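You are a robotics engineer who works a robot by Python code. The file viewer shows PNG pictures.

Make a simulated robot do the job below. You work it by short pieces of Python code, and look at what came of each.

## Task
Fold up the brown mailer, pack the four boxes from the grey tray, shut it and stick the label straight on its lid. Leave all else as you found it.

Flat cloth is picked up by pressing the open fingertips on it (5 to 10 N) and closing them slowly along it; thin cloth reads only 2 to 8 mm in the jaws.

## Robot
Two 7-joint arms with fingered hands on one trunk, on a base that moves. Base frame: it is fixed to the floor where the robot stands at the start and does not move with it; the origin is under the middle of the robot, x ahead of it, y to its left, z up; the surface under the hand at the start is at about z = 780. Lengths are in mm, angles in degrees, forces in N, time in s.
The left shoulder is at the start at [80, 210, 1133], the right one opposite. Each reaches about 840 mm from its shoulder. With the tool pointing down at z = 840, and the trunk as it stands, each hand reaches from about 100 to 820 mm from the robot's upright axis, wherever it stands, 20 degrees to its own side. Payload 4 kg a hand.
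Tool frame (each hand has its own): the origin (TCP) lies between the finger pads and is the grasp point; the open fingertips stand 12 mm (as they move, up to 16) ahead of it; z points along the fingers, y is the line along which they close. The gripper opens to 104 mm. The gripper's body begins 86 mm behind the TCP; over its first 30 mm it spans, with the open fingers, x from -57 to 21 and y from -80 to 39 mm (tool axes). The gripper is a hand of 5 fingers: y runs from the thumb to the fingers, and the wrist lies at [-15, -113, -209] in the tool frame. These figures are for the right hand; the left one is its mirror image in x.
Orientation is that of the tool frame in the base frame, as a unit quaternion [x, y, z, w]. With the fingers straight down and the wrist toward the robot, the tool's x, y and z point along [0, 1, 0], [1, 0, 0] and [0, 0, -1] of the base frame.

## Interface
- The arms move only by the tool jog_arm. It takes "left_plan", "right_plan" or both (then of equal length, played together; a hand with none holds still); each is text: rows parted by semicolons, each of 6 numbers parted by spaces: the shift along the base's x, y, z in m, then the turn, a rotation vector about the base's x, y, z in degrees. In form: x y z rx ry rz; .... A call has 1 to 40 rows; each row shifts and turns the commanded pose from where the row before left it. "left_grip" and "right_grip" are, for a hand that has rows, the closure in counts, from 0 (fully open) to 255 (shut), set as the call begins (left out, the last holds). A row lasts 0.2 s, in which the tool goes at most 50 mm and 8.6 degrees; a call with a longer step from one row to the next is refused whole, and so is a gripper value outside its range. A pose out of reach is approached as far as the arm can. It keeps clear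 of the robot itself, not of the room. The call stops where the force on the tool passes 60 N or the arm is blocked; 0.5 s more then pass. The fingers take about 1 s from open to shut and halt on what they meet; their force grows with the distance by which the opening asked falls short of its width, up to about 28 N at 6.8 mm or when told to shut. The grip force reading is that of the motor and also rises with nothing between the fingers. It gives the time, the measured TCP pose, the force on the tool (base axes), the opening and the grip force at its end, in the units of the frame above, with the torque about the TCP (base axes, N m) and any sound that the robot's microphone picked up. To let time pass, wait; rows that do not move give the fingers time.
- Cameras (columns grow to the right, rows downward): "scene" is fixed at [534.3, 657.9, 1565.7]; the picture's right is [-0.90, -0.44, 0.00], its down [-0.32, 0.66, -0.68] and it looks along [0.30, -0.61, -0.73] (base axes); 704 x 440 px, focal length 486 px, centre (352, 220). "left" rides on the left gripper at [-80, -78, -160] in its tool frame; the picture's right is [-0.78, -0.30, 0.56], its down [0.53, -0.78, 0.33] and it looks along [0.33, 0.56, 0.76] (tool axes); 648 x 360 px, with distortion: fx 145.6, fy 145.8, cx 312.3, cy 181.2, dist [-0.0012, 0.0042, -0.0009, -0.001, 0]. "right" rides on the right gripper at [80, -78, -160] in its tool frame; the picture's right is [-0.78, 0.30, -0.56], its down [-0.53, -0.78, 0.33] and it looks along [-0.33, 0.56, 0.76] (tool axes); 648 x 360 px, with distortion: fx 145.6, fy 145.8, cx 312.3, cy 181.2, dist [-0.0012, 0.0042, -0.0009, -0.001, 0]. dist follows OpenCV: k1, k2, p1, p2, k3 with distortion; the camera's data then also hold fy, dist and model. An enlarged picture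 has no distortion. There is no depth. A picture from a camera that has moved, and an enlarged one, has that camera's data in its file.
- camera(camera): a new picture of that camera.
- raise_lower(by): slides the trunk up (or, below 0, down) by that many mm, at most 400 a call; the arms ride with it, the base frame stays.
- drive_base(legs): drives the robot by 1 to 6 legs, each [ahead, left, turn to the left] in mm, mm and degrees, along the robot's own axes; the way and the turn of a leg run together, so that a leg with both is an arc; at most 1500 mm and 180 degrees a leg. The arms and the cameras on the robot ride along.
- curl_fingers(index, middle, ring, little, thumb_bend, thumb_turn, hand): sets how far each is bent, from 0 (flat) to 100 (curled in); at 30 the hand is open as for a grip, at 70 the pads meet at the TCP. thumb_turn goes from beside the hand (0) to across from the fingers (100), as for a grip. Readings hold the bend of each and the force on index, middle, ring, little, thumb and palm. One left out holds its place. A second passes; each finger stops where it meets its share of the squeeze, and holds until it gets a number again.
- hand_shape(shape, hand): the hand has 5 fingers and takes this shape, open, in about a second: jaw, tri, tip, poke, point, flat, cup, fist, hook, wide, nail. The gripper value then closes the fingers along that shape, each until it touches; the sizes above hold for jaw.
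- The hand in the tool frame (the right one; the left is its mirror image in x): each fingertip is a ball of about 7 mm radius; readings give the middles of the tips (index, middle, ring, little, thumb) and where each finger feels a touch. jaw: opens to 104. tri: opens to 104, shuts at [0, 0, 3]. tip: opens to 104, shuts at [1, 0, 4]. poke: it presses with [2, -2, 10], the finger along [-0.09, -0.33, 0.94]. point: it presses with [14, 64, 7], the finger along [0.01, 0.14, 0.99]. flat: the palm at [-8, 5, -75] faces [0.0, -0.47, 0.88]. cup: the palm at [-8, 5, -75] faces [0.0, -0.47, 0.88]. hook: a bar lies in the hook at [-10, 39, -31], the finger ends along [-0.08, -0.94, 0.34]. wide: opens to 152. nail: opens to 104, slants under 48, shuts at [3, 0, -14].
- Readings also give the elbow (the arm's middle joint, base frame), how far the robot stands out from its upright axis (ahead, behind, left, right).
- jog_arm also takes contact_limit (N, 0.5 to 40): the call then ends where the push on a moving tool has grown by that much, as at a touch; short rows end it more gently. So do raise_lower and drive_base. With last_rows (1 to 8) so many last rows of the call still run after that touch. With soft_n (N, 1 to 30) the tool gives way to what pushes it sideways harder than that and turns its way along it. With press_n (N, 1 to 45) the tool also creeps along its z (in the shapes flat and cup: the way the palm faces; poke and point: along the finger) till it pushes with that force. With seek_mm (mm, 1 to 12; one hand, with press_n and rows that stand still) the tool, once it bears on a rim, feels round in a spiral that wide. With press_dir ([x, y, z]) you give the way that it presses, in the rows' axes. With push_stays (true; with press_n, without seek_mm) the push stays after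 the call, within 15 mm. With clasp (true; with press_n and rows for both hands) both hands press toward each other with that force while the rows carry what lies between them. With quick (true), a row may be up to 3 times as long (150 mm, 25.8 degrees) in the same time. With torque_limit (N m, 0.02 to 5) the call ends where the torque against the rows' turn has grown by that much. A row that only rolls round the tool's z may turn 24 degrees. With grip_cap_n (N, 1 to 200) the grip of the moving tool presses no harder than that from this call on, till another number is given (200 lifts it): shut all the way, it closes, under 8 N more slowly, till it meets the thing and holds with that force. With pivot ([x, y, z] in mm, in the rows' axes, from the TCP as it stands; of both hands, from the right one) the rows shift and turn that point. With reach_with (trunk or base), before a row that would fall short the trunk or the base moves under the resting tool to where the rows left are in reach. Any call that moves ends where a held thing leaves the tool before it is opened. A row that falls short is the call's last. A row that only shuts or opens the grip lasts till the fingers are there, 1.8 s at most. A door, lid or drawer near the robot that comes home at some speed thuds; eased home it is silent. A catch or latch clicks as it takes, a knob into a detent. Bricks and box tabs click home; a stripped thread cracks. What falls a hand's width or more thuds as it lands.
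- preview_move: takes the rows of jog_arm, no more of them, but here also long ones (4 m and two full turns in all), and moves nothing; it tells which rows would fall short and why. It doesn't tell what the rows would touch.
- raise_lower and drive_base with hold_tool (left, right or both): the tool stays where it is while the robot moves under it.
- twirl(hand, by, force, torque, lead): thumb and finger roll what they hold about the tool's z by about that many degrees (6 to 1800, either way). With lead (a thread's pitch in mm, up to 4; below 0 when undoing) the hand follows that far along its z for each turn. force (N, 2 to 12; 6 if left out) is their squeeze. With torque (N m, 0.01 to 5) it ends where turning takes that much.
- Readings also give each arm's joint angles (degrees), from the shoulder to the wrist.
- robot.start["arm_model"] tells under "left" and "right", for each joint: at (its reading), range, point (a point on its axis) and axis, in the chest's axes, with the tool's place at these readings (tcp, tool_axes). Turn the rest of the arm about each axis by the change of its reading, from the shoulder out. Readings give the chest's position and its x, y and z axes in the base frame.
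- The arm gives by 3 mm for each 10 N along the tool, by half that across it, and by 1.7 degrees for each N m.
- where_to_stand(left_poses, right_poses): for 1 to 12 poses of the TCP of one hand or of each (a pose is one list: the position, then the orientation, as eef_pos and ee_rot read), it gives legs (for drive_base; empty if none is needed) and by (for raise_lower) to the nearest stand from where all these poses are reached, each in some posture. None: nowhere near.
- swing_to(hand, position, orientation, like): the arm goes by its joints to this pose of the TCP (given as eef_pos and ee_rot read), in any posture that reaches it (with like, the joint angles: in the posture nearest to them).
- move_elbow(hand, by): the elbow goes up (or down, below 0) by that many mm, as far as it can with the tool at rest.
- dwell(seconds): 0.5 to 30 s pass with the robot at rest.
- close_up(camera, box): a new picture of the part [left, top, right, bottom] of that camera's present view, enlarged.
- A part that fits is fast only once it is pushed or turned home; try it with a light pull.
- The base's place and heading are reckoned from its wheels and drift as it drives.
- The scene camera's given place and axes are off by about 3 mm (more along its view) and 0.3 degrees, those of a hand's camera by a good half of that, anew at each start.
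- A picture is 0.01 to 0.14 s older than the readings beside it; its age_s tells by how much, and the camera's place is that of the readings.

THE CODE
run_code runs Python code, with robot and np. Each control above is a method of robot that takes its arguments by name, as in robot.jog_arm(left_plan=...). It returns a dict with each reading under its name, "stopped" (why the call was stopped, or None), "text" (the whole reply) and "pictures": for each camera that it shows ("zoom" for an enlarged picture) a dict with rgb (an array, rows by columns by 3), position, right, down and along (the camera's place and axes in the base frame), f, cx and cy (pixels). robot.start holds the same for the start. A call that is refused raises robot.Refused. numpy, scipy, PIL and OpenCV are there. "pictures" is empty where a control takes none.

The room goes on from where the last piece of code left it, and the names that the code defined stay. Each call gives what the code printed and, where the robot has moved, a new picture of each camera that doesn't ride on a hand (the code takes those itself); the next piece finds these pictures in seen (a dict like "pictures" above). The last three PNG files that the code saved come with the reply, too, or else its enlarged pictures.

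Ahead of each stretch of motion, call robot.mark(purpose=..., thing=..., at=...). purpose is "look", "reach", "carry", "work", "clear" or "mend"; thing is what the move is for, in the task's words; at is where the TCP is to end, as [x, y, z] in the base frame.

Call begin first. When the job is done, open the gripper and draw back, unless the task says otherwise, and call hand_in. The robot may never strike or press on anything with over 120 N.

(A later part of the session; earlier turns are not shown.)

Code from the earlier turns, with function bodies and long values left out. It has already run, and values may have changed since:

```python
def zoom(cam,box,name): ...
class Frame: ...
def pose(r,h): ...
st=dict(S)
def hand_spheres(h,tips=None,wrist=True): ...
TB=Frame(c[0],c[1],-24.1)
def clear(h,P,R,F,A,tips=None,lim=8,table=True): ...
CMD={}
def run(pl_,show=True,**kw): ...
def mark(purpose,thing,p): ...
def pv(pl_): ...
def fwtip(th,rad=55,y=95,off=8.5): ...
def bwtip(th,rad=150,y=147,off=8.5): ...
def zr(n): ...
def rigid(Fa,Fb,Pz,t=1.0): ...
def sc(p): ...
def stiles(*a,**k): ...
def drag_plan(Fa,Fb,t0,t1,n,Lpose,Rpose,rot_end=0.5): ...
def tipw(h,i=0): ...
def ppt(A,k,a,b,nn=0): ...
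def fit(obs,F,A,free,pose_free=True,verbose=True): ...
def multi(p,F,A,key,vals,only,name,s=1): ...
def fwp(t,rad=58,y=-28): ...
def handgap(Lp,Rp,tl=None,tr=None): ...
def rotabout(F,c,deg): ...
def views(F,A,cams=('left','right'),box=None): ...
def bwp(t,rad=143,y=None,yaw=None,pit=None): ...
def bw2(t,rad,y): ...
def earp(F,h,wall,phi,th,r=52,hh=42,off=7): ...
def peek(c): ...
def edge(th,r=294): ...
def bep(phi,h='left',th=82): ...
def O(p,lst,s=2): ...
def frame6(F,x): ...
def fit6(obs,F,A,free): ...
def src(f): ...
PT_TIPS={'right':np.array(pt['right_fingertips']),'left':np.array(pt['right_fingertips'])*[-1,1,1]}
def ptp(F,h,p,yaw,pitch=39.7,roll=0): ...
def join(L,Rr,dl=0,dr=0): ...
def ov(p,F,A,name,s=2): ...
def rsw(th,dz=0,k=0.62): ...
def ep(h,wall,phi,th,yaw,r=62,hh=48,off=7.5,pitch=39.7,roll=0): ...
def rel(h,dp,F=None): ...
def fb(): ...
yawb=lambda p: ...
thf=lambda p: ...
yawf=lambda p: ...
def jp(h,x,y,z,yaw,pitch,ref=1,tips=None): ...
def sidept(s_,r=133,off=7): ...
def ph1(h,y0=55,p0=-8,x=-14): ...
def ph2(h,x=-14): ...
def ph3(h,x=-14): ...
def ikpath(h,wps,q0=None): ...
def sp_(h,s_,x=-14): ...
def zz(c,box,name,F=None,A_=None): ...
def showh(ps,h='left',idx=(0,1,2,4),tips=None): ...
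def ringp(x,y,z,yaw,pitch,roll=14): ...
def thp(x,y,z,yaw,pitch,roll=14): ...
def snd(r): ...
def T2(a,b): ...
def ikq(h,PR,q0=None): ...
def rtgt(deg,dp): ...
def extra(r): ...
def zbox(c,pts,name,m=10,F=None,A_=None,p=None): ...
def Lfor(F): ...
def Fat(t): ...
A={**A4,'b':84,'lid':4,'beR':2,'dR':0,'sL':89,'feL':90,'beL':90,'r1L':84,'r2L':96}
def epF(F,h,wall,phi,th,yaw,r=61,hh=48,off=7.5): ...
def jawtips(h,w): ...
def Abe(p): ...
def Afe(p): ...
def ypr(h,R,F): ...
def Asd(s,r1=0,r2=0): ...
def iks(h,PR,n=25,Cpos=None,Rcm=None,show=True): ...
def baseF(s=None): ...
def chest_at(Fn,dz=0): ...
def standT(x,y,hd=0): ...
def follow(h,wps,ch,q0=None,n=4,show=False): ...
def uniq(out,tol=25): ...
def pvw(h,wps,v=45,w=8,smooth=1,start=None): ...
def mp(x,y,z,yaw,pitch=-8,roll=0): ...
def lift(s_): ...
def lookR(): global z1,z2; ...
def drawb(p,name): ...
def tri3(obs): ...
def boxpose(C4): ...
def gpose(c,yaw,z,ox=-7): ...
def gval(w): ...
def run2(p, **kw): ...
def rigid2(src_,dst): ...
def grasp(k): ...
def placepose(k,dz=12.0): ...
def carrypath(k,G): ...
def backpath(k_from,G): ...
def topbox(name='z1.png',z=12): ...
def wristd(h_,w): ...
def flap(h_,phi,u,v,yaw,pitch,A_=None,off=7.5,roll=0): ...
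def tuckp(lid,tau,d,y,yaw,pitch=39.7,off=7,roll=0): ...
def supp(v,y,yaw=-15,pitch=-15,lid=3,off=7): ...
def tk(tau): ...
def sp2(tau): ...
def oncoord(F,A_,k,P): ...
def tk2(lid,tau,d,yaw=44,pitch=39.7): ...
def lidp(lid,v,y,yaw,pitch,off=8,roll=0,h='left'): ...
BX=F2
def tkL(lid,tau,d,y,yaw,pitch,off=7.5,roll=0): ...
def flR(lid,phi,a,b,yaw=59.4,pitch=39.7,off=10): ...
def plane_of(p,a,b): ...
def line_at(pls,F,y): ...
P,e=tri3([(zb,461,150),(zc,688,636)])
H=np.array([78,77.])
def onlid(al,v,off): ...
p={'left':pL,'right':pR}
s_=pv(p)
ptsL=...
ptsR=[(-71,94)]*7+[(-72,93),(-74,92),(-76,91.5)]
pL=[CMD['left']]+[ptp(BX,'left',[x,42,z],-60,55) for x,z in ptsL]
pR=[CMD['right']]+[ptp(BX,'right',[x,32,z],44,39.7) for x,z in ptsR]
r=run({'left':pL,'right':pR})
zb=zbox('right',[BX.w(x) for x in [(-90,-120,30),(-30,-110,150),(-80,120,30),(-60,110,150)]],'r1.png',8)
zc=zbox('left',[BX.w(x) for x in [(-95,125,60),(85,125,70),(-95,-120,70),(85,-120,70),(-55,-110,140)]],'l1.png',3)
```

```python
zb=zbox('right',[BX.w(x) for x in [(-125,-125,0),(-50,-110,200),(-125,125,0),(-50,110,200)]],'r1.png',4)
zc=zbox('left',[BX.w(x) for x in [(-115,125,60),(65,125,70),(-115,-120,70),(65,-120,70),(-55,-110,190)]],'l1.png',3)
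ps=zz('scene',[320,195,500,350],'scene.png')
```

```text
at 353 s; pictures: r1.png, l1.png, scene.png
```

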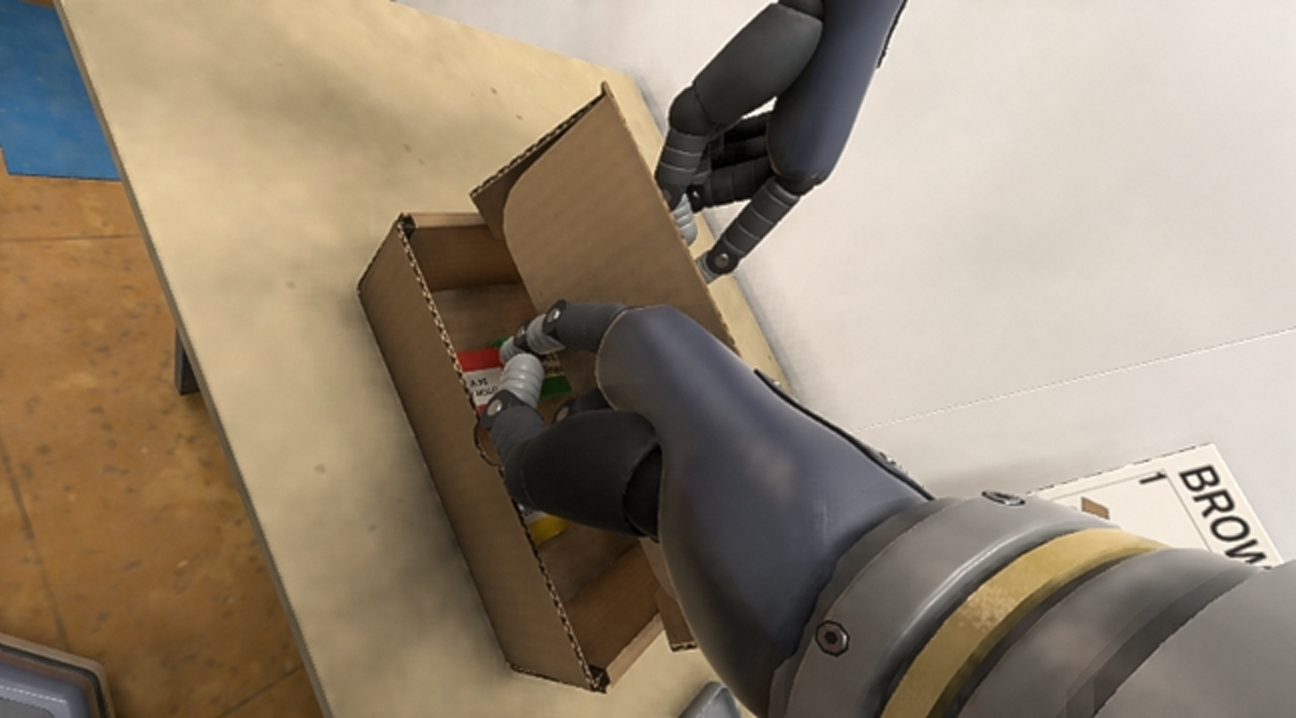

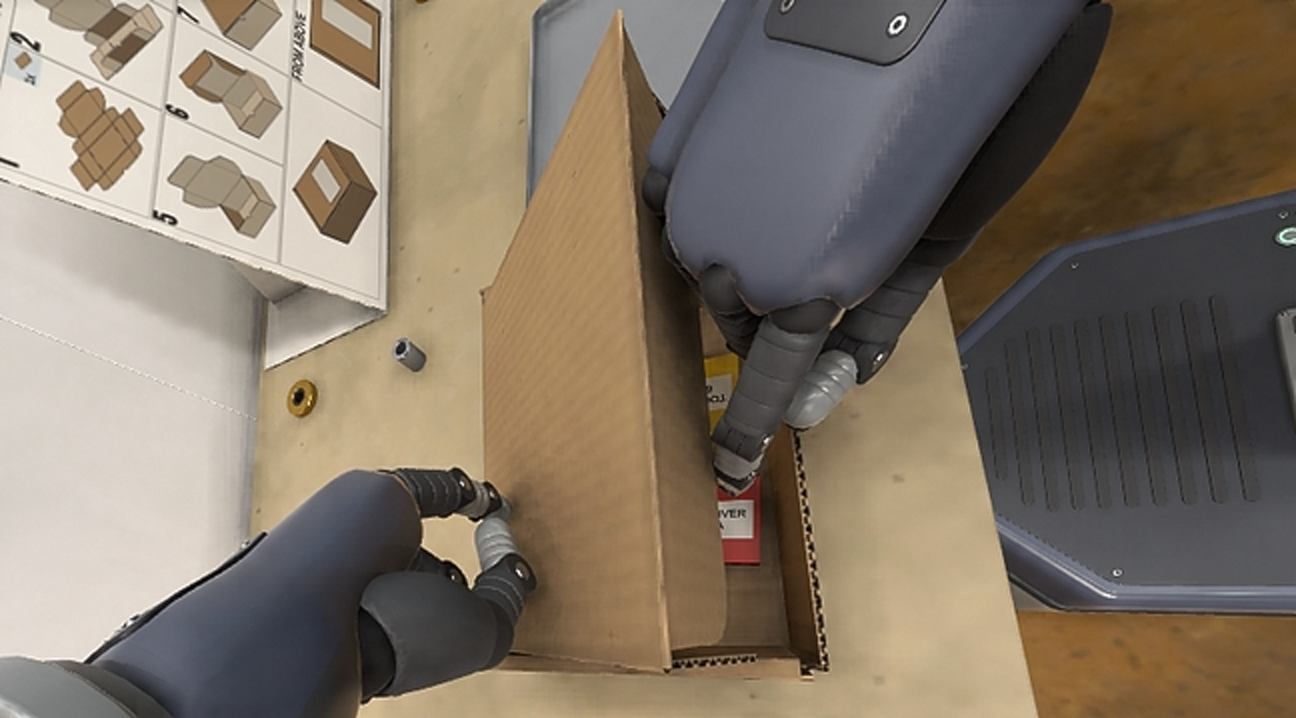

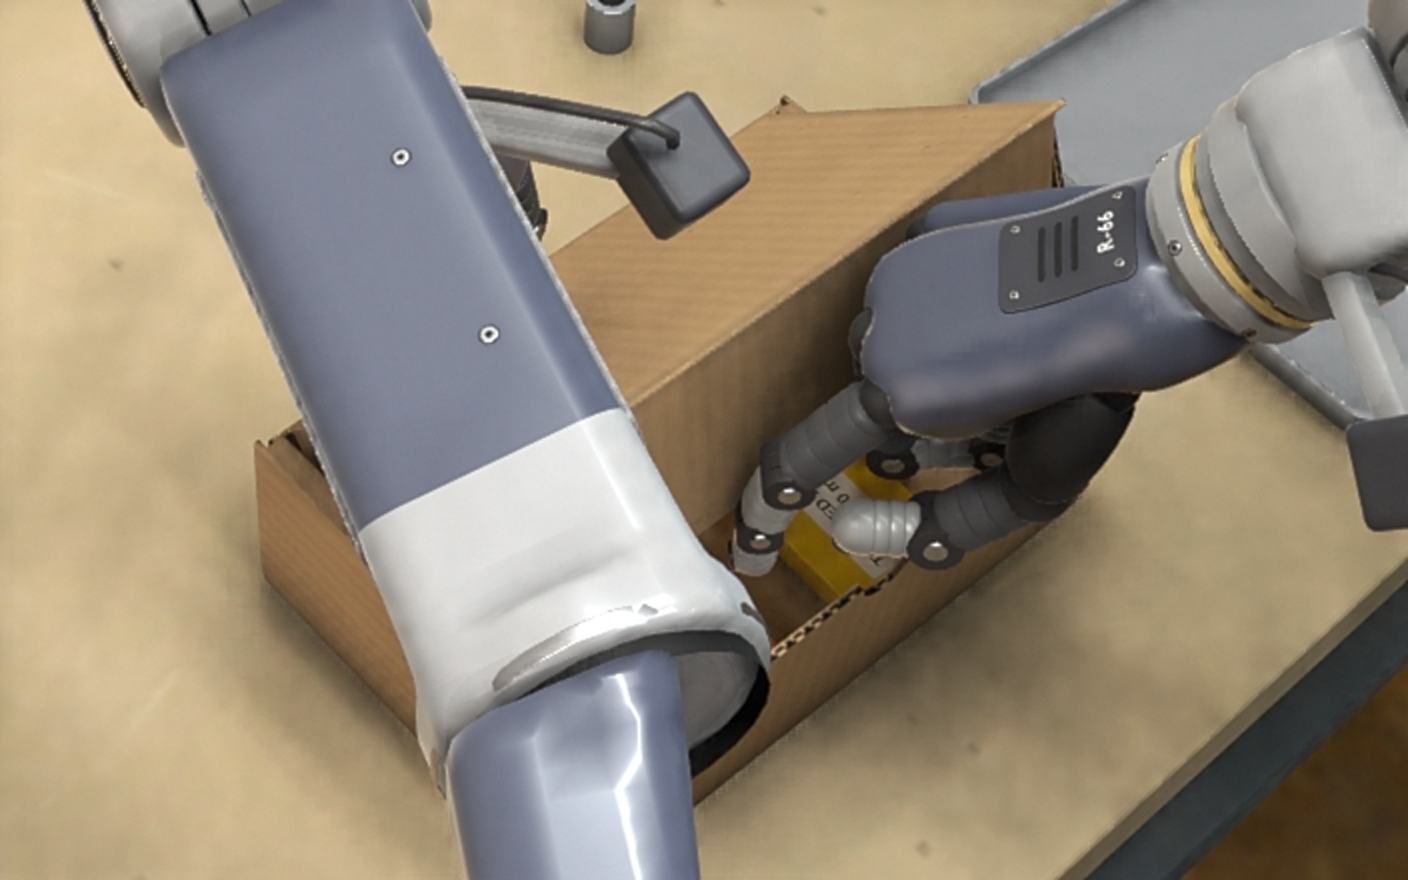

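```python
obs=O(zb,[(401,221,'f',75.3,115.5),(592,688,'f',75.3,-115.5),(605,85,'lid',150,107.5),(473,195,'dL',65.5,120),(672,648,'dR',65.5,120),(505,232,'tuck',69,83),(360,289,'base',-78,119),(510,667,'base',-78,-119)])+O(zc,[(826,668,'f',75.3,115.5),(667,669,'lid',150,107.5),(619,12,'lid',150,-107.5),(755,658,'dL',65.5,120),(724,612,'tuck',69,83)])+O(ps,[(1063,101,'lid',150,-107.5),(784,97,'sR',75.3,78),(256,442,'sL',75.3,78)])
F0=Frame(*BX.w([-25,0,0])[:2],BX.deg,BX.o[2])
F2,A3=fit(obs,F0,{**A,'b':89,'lid':50,'tuck':105},['lid','tuck','b','f'])
print(BX.l(F2.o),F2.deg-BX.deg,TB.l(F2.o),F2.deg-TB.deg)
print('L',F2.l(tipw('left')).round(1),oncoord(F2,A3,'lid',tipw('left')),'R',F2.l(tipw('right')).round(1),oncoord(F2,A3,'tuck',tipw('right')))
print(ppt(A3,'lid',0,0).round(1),ppt(A3,'tuck',0,0).round(1),ppt(A3,'tuck',69,0).round(1))
print(clear('right',*pose(st,'right'),F2,A3,PT_TIPS['right'],15))
print(st['right_fingertips'] if 'right_fingertips' in st else [k for k in st if 'right' in k])
ov(zb,F2,A3,'r1.png'); ov(zc,F2,A3,'l1.png'); ov(ps,F2,A3,'scene.png')
```

```text
shift [6.7 0.5 4.2] {'lid': np.float64(46.2), 'tuck': np.float64(120.7), 'b': np.float64(92.8), 'f': np.float64(84.1)} res mm [-2.8 -1.7  2.6 -0.1  0.1 -3.9 -0.8 -0.9  1.  -2.1  0.9  2.6 -2.1 -1.4
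  1.9 -1.5 -0.5  3.3  0.4  2.8 -0.8  4.2  0.3  1.   0.4 -6.3  5.  -1.2
  3.5 -3.2  2.8 -3.5]
[-18.30431096   0.49942975   0.        ] 4.206187290582871 [ 166.89918218 -380.72556823    0.5       ] -0.3528704576984829
L [ 42.7  38.  110.1] [45.2 38.  -5.7] R [-63.   34.3  88.7] [88.5 34.3 -7.2]
[73.   0.  76.2] [-40.3   0.  174.5] [-52.5   0.  106.6]
{'lid:l1': 3.2, 'lid:palm': 4.7, 'lid:r1': 7.3, 'tuck:m1': 14.9, 'tuck:i1': 8.1, 'tuck:i3': 0.1, 'tuck:l1': 2.5, 'tuck:i2': -0.4, 'tuck:r1': 6.0, 'tuck:l2': 8.4, 'tuck:palm': 4.6, 'tuck:r2': 13.4}
[[14.5, 58.5, -0.1], [-9.8, -7.3, -58.3], [-25.9, -11.5, -63.0], [-36.1, -9.4, -67.6], [17.4, 30.8, -27.1]]
at 353 s; pictures: r1.png, l1.png, scene.png
```

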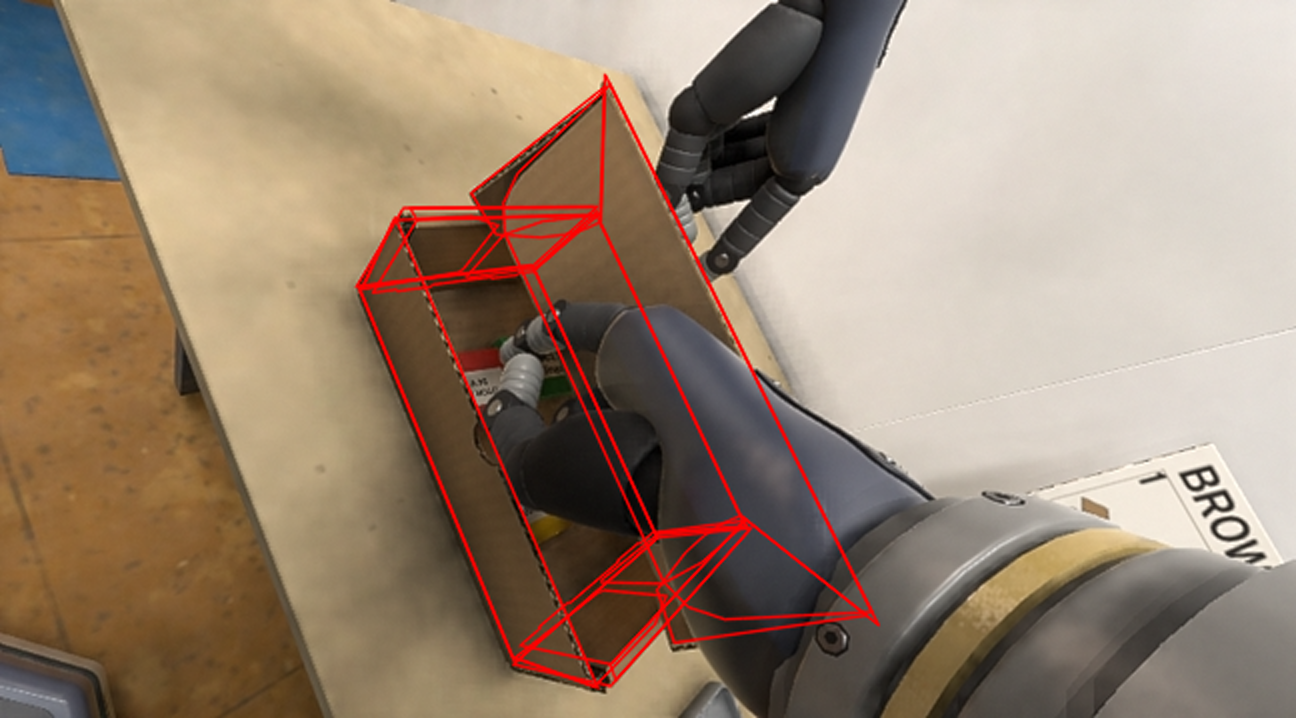

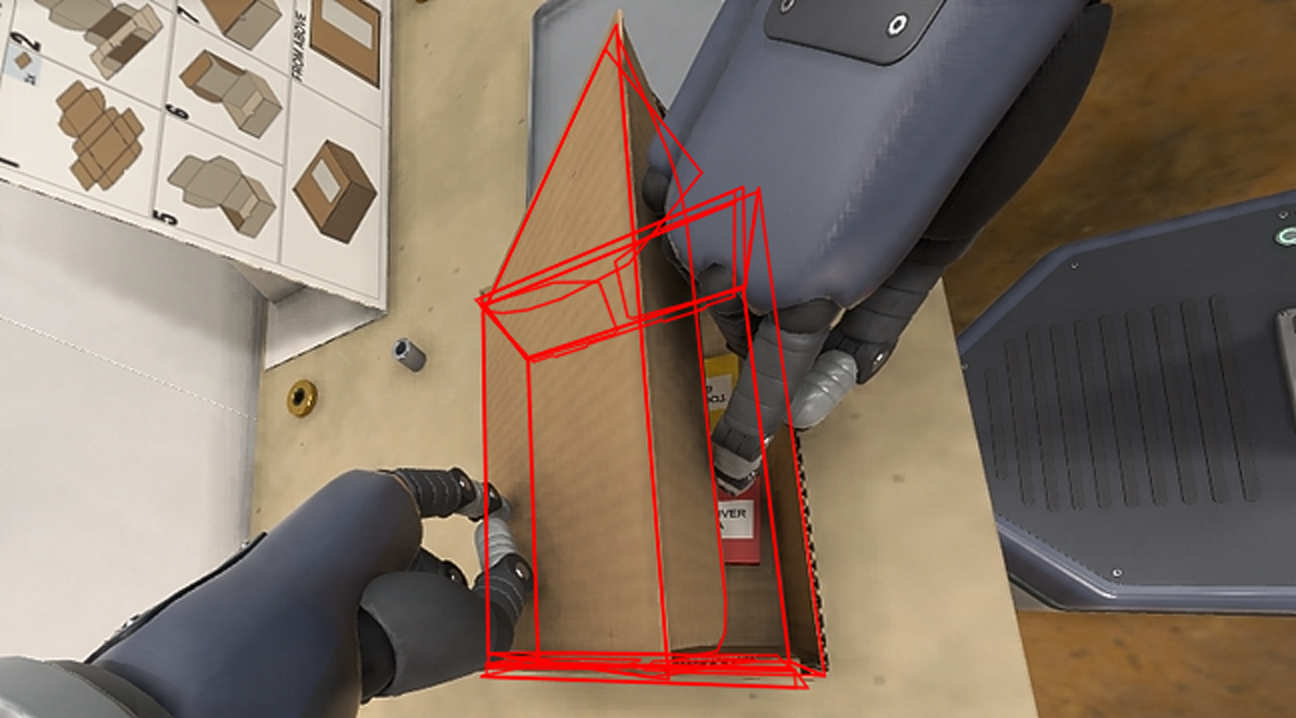

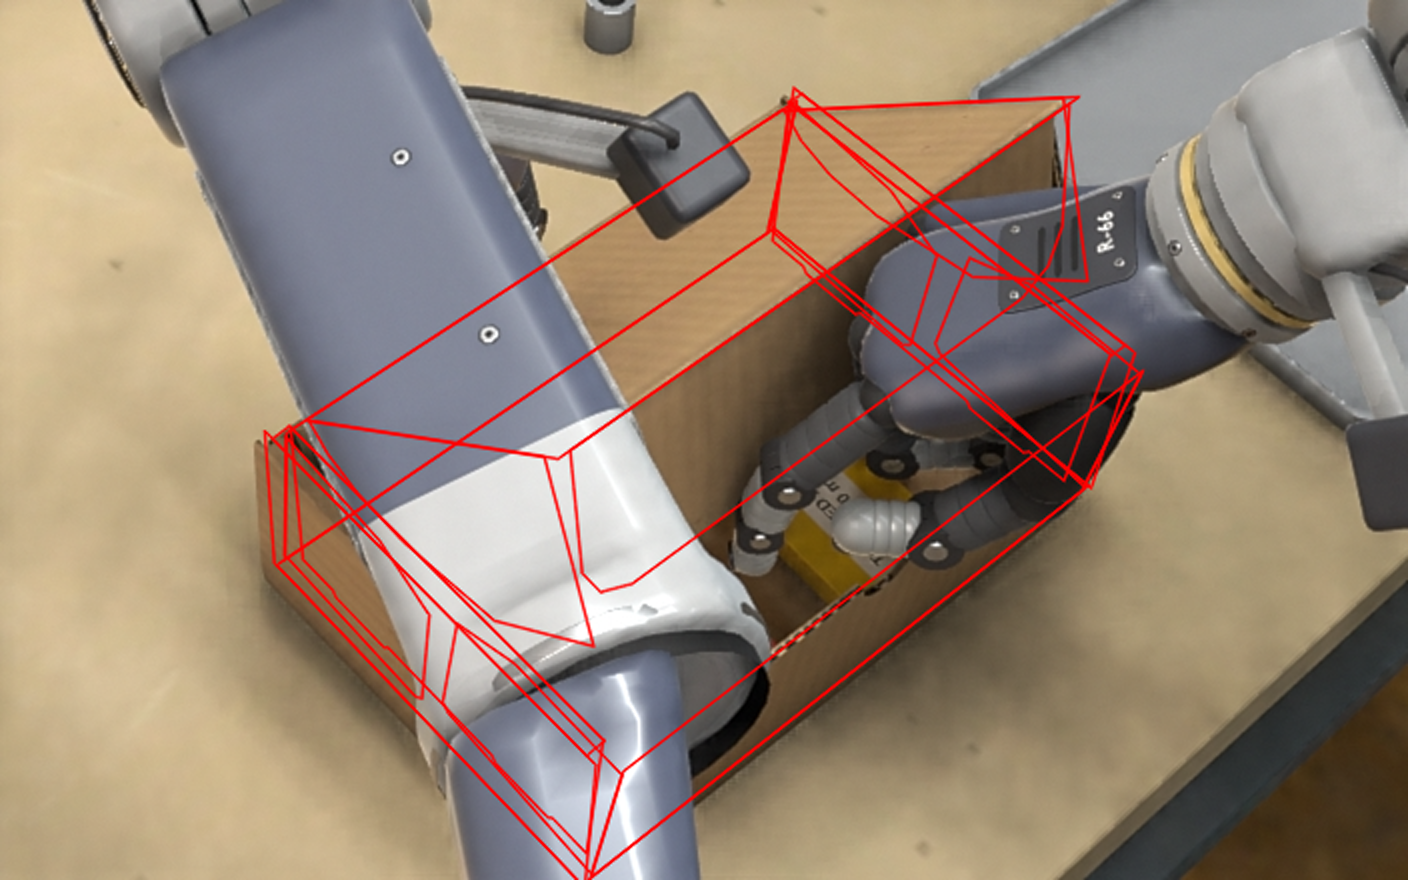

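```python
BX=F2; A.update(A3); Ad=dict(A)
def ctip(h): return BX.l(CMD[h][0]+CMD[h][1].apply(PT_TIPS[h][0]))
def attip(h,p,R=None):
    R=R or CMD[h][1]; return BX.w(p)-R.apply(PT_TIPS[h][0]),R
cl,cr=ctip('left'),ctip('right'); print(cl.round(1),cr.round(1))
H=np.array([73,76.2]); d0=np.array([cl[0],cl[2]])-H
pL=[CMD['left']];pR=[CMD['right']]
for da,rel,xr,zr_ in [(1.5,0.3,-58.5,90.5),(5,0.8,-63,89.5),(9,1.3,-67.5,89),(13,1.7,-71.5,89),(16.5,2,-75.5,89.5),(19,2.2,-79,90)]:
    a=np.radians(da); d=np.array([d0[0]*np.cos(a)-d0[1]*np.sin(a),d0[0]*np.sin(a)+d0[1]*np.cos(a)])
    al=np.radians(41-da); q=H+d+rel*np.array([np.sin(al),np.cos(al)])
    pL.append(attip('left',[q[0],cl[1],q[1]])); pR.append(attip('right',[xr,cr[1],zr_])); print(q.round(1))
p={'left':pL,'right':pR}; s_=pv(p); print(s_)
print(clear('right',*pR[-1],BX,{**A,'lid':66,'tuck':100},PT_TIPS['right'],10))
if 'every row' in s_:
    mark('mend','lid of the mailer',pL[-1][0])
    r=run(p); extra(r)
    zb=zbox('right',[BX.w(x) for x in [(-100,-125,0),(-50,-110,160),(-100,125,0),(-50,110,160)]],'r1.png',4)
    zc=zbox('left',[BX.w(x) for x in [(-95,125,60),(85,125,70),(-95,-120,70),(85,-120,70),(-55,-110,150)]],'l1.png',3)
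    print(BX.l(tipw('right')).round(1),BX.l(tipw('left')).round(1))
```

```text
[ 37.5  38.9 103.5] [-55.2  35.6  91.5]
[ 37.  102.8]
[ 35.8 101. ]
[34.4 98.8]
[33.1 96.4]
[32.1 94.2]
[31.4 92.5]
every row is in reach
{'f:i3': 7.1, 'lid:i1': 9.4, 'lid:l2': 9.7, 'lid:i2': 9.2, 'lid:l1': 9.2, 'tuck:i1': 9.2, 'tuck:i3': -3.9, 'tuck:l1': 9.2, 'tuck:i2': -0.1, 'tuck:l2': 9.7}
left err [ 3.  -3.3 10.3] [-2.6 -0.1  1.2]
right err [-4.3  2.  -3.3] [-0.3  0.5  0. ]
t 354.2 stopped: None
  left [738.7, 198.3, 899.7] F [7.0, 1.1, 20.7] T [-1.35, 0.16, 0.46] w 0.2 ff [20.9, 0.0, 0.0, 0.1, 0.0, 0.0] q [49.5, 85.2, -83.9, 65.4, 99.8, -75.7, -44.7]
  right [560.5, 155.8, 867.0] F [-3.1, 0.8, -4.4] T [-0.13, 0.26, 0.16] w 0.0 ff [5.8, 0.0, 0.0, 0.1, 0.0, 0.1] q [-7.1, 56.0, -63.2, 87.7, 31.8, -80.1, 33.0]
  !! left_touch: [[-18.3, 67.8, 4.8], -, -, -, -]
  !! right_touch: [[11.7, 69.1, -3.2], -, -, -, -]
[-84.3  35.7  85.7] [ 36.5  37.8 105.5]
at 354 s; pictures: scene, r1.png, l1.png
```

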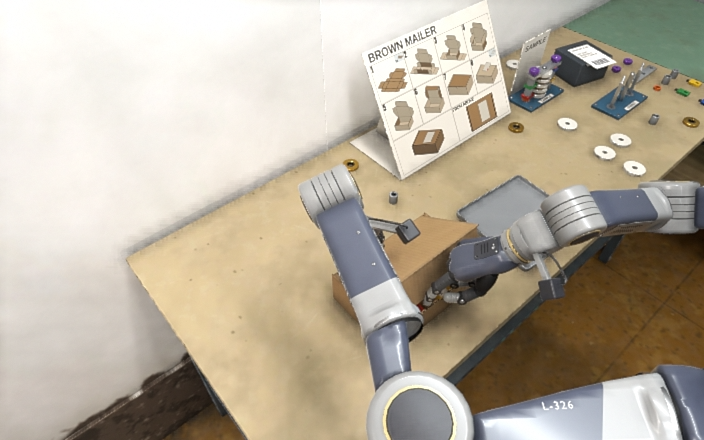

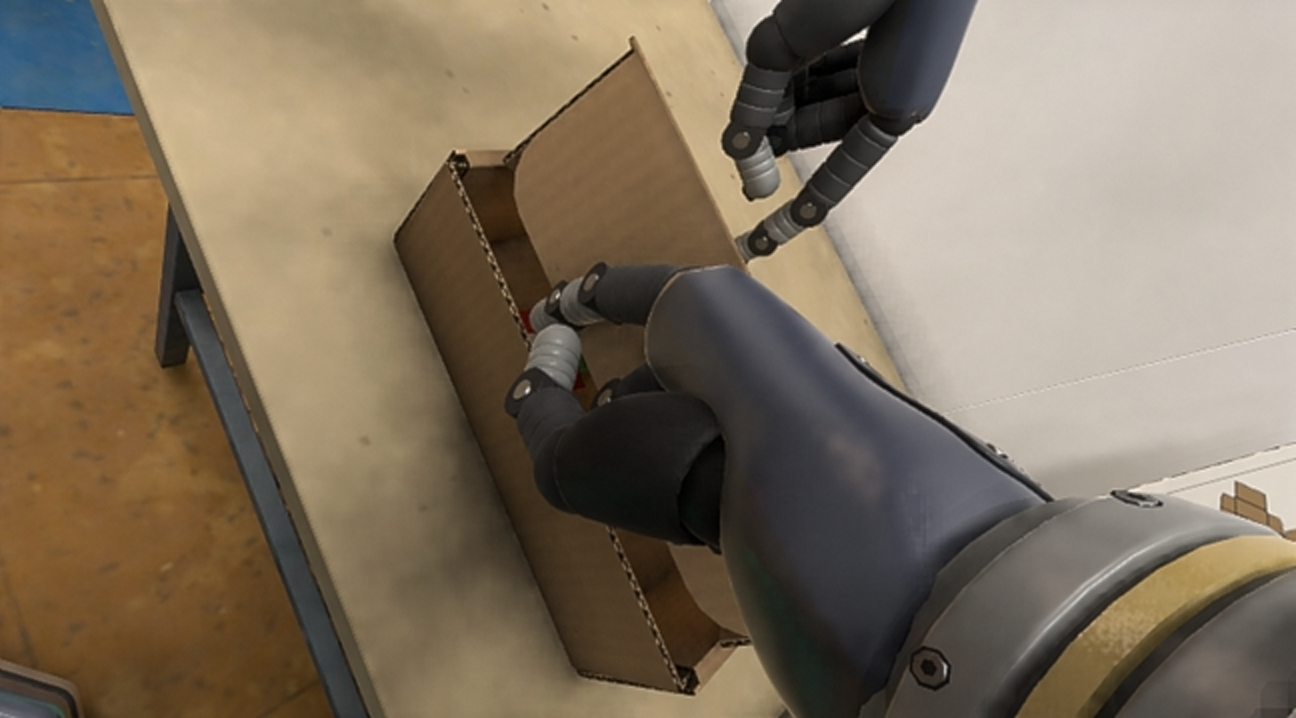

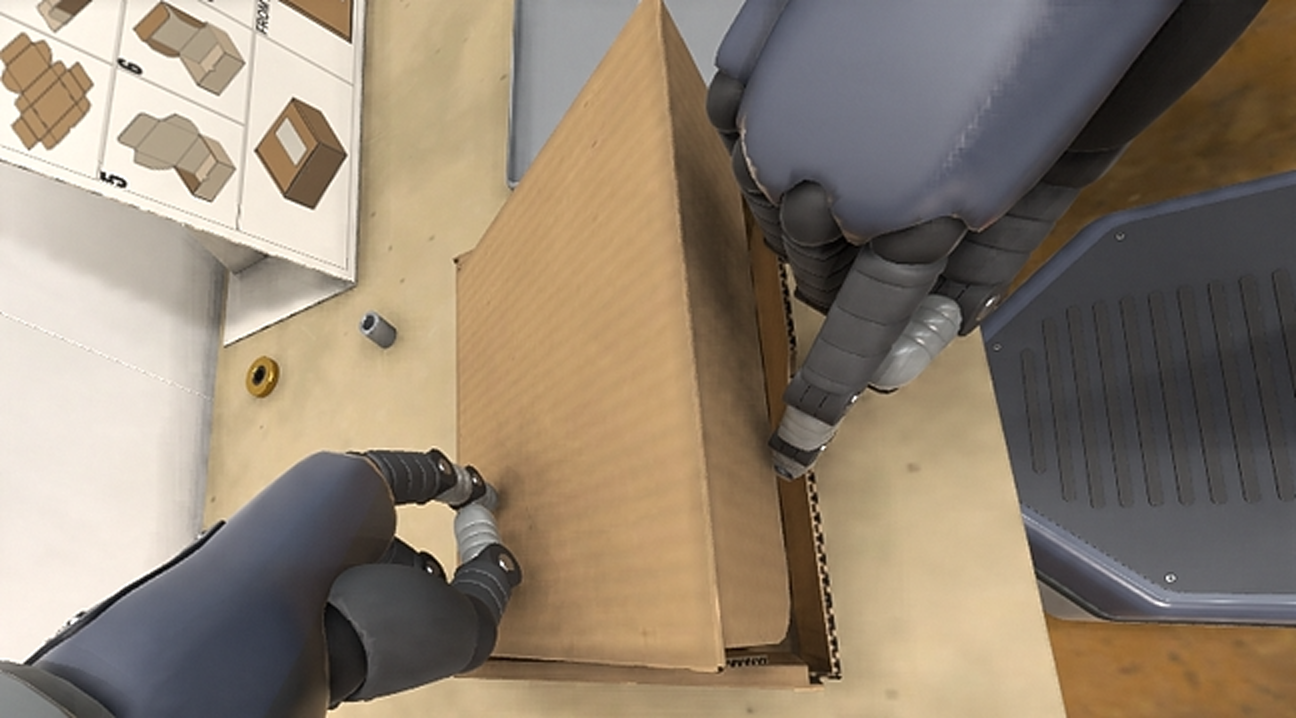

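```python
cr=ctip('right')
pR=[CMD['right']]+[attip('right',[x,cr[1],z]) for x,z in [(-72,89),(-66.5,86),(-65,80),(-65,73),(-65,67)]]
p={'right':pR}; s_=pv(p); print(s_)
a_={**A,'lid':65,'tuck':115}
w=attip('right',[-70,cr[1],64]); print(clear('right',*w,BX,a_,PT_TIPS['right'],10))
if 'every row' in s_:
    mark('mend','tuck flap of the mailer',pR[-1][0])
    r=run(p); extra(r)
    zb=zbox('right',[BX.w(x) for x in [(-100,-125,0),(-50,-110,160),(-100,125,0),(-50,110,160)]],'r1.png',4)
    zc=zbox('left',[BX.w(x) for x in [(-95,125,60),(85,125,70),(-95,-120,70),(85,-120,70),(-55,-110,150)]],'l1.png',3)
    print(BX.l(tipw('right')).round(1),BX.l(tipw('left')).round(1))
```

```text
every row is in reach
{'f:i3': 4.8, 'f:i2': 4.6, 'lid:l1': -6.3, 'lid:m1': 3.8, 'lid:palm': 3.7, 'lid:r1': -4.0, 'tuck:m1': 3.8, 'tuck:i1': 2.7, 'tuck:i3': -0.5, 'tuck:l1': -6.5, 'tuck:i2': -0.7, 'tuck:r1': -4.0, 'tuck:l2': 2.1, 'tuck:palm': 3.7, 'tuck:r2': 9.5}
right err [-4.9  0.1 -1.3] [-0.4 -1.  -0.7]
t 355.6 stopped: None
  left [737.9, 198.3, 895.9] F [7.3, -1.0, 12.1] T [-0.82, 0.01, 0.53] w 0.2 ff [14.0, 0.0, 0.0, 0.0, 0.0, 0.0] q [49.3, 85.1, -84.5, 65.4, 99.2, -75.6, -44.4]
  right [572.7, 148.1, 846.0] F [-10.6, 0.3, 1.0] T [-0.27, -0.58, -0.29] w 96.2 ff [3.5, 0.0, 0.0, 8.9, 0.1, 0.0] q [-6.5, 53.6, -64.2, 85.4, 28.7, -75.7, 32.4]
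  !! left_touch: [[-16.7, 70.6, 3.6], -, -, -, -]
  !! right_touch: [[8.7, 69.4, -2.9], -, -, [-52.6, 23.5, -71.8], -]
[-67.8  32.7  65.7] [ 38.   36.9 100.5]
at 356 s; pictures: scene, r1.png, l1.png
```

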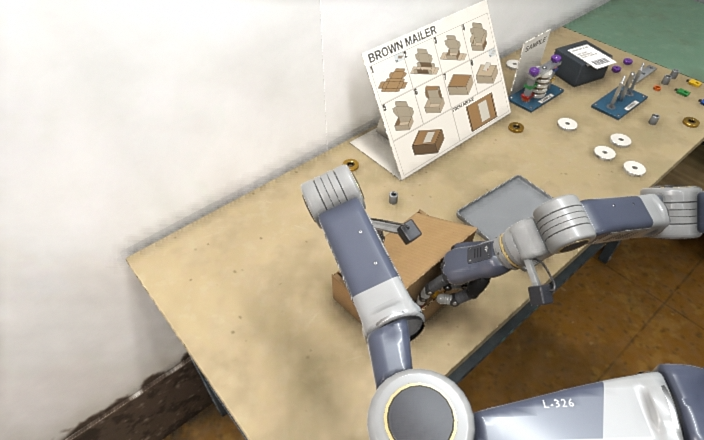

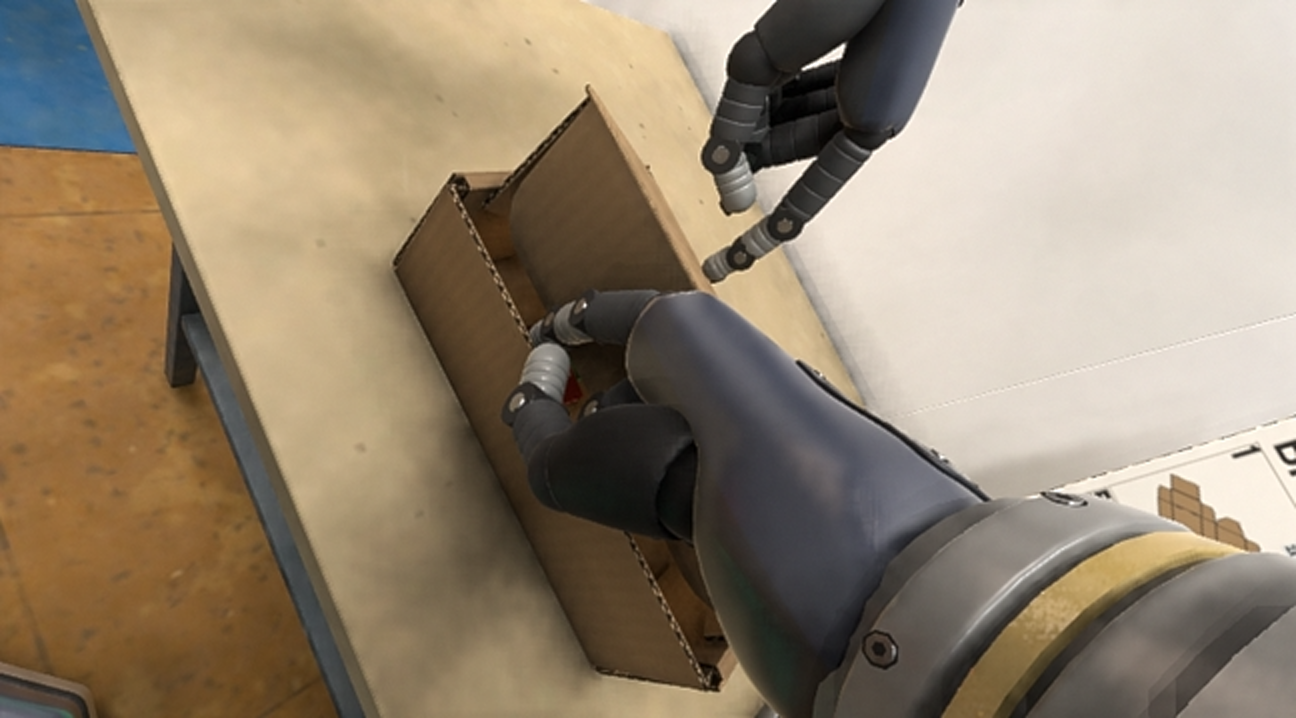

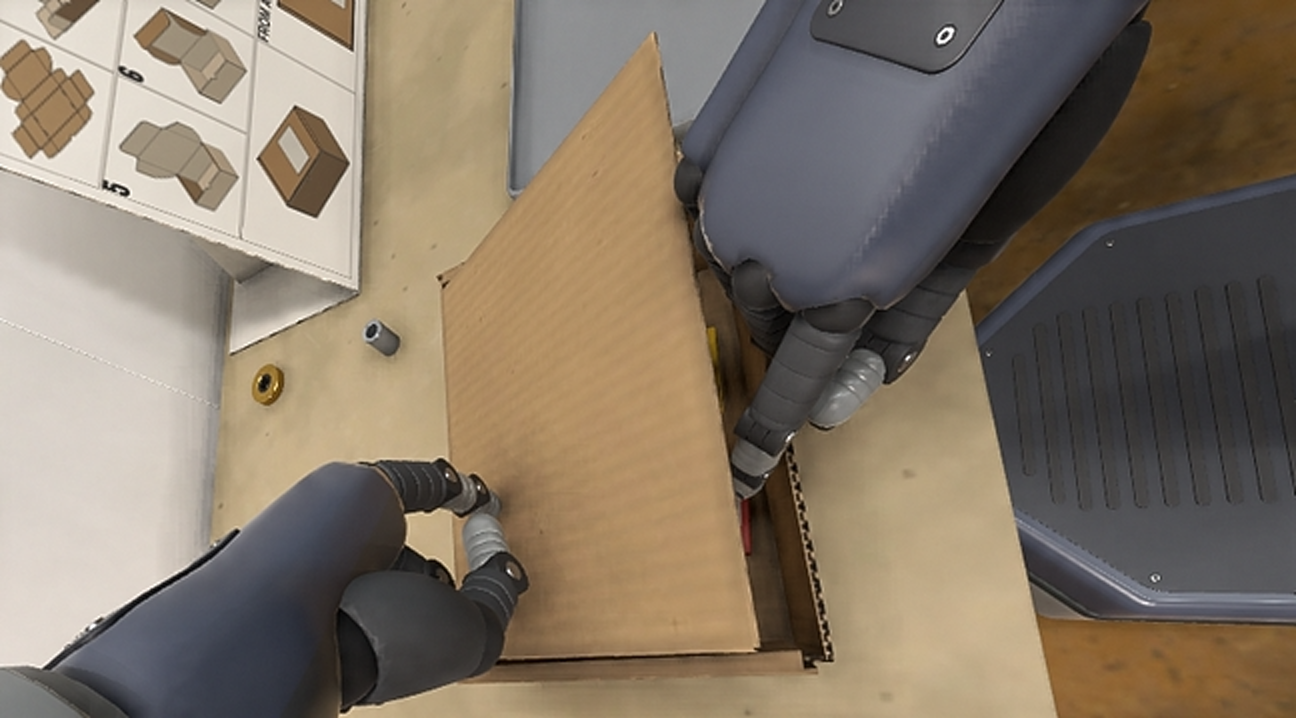

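```python
ps=zz('scene',[385,255,475,325],'scene.png')
obs=O(zb,[(454,180,'f',75.3,115.5),(706,687,'f',75.3,-115.5),(589,88,'lid',150,107.5),(484,205,'dL',65.5,120),(512,232,'tuck',69,83),(394,267,'base',-78,119),(596,671,'base',-78,-119)])+O(zc,[(830,658,'f',75.3,115.5),(757,651,'lid',150,107.5),(654,33,'lid',150,-107.5),(442,290,'lid',0,-107.5)])
F2,A3=fit(obs,BX,{**A,'lid':63,'tuck':112},['lid','tuck','b','f'])
print(BX.l(F2.o),F2.deg-BX.deg)
print('L',F2.l(tipw('left')).round(1),oncoord(F2,A3,'lid',tipw('left')),'R',F2.l(tipw('right')).round(1),oncoord(F2,A3,'tuck',tipw('right')))
print(ppt(A3,'lid',0,0).round(1),ppt(A3,'tuck',0,0).round(1),ppt(A3,'tuck',69,0).round(1),ppt(A3,'f',75.3,0).round(1))
print(clear('right',*pose(st,'right'),F2,A3,np.array(st['right_fingertips']),15)); print(st['right_fingertips'],ypr('right',pose(st,'right')[1],F2))
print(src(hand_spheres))
zf=zoom('left',[290,140,400,210],'l2.png') if 0 else None
ov(zb,F2,A3,'r1.png'); ov(zc,F2,A3,'l1.png')
```

```text
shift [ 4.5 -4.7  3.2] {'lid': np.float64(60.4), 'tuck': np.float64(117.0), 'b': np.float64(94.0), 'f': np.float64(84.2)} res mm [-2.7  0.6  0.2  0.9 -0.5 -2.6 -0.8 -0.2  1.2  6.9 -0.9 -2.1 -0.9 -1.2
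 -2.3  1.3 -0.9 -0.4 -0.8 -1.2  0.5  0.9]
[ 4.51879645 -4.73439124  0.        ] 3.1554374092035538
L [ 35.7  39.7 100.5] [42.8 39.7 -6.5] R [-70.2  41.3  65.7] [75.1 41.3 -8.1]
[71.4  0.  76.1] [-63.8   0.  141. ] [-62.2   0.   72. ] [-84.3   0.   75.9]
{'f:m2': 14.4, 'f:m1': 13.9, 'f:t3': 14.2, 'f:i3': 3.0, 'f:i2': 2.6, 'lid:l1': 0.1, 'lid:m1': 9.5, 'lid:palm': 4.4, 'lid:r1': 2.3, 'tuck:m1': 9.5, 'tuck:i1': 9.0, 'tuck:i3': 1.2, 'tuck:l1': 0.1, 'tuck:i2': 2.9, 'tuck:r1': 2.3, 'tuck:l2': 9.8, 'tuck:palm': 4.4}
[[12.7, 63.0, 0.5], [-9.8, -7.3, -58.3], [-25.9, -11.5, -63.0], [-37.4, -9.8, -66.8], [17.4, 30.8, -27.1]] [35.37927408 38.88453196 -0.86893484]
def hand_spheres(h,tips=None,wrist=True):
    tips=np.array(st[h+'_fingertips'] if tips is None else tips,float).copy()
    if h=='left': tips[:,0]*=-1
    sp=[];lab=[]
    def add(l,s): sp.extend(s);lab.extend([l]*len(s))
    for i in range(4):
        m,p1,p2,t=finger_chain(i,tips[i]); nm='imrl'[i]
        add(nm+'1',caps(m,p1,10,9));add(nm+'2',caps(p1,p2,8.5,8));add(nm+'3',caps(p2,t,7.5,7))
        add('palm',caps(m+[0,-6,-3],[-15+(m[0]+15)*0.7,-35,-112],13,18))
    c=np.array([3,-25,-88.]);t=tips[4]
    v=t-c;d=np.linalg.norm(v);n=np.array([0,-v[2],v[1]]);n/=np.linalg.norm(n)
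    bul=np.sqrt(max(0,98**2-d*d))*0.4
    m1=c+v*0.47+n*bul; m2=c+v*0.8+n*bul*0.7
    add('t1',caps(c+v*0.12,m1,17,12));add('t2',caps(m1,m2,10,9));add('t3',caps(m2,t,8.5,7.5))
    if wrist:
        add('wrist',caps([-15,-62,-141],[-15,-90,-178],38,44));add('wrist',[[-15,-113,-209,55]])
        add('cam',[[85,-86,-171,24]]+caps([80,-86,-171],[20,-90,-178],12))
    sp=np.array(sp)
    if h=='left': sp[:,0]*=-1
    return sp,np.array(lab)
at 356 s; pictures: scene.png, r1.png, l1.png
```

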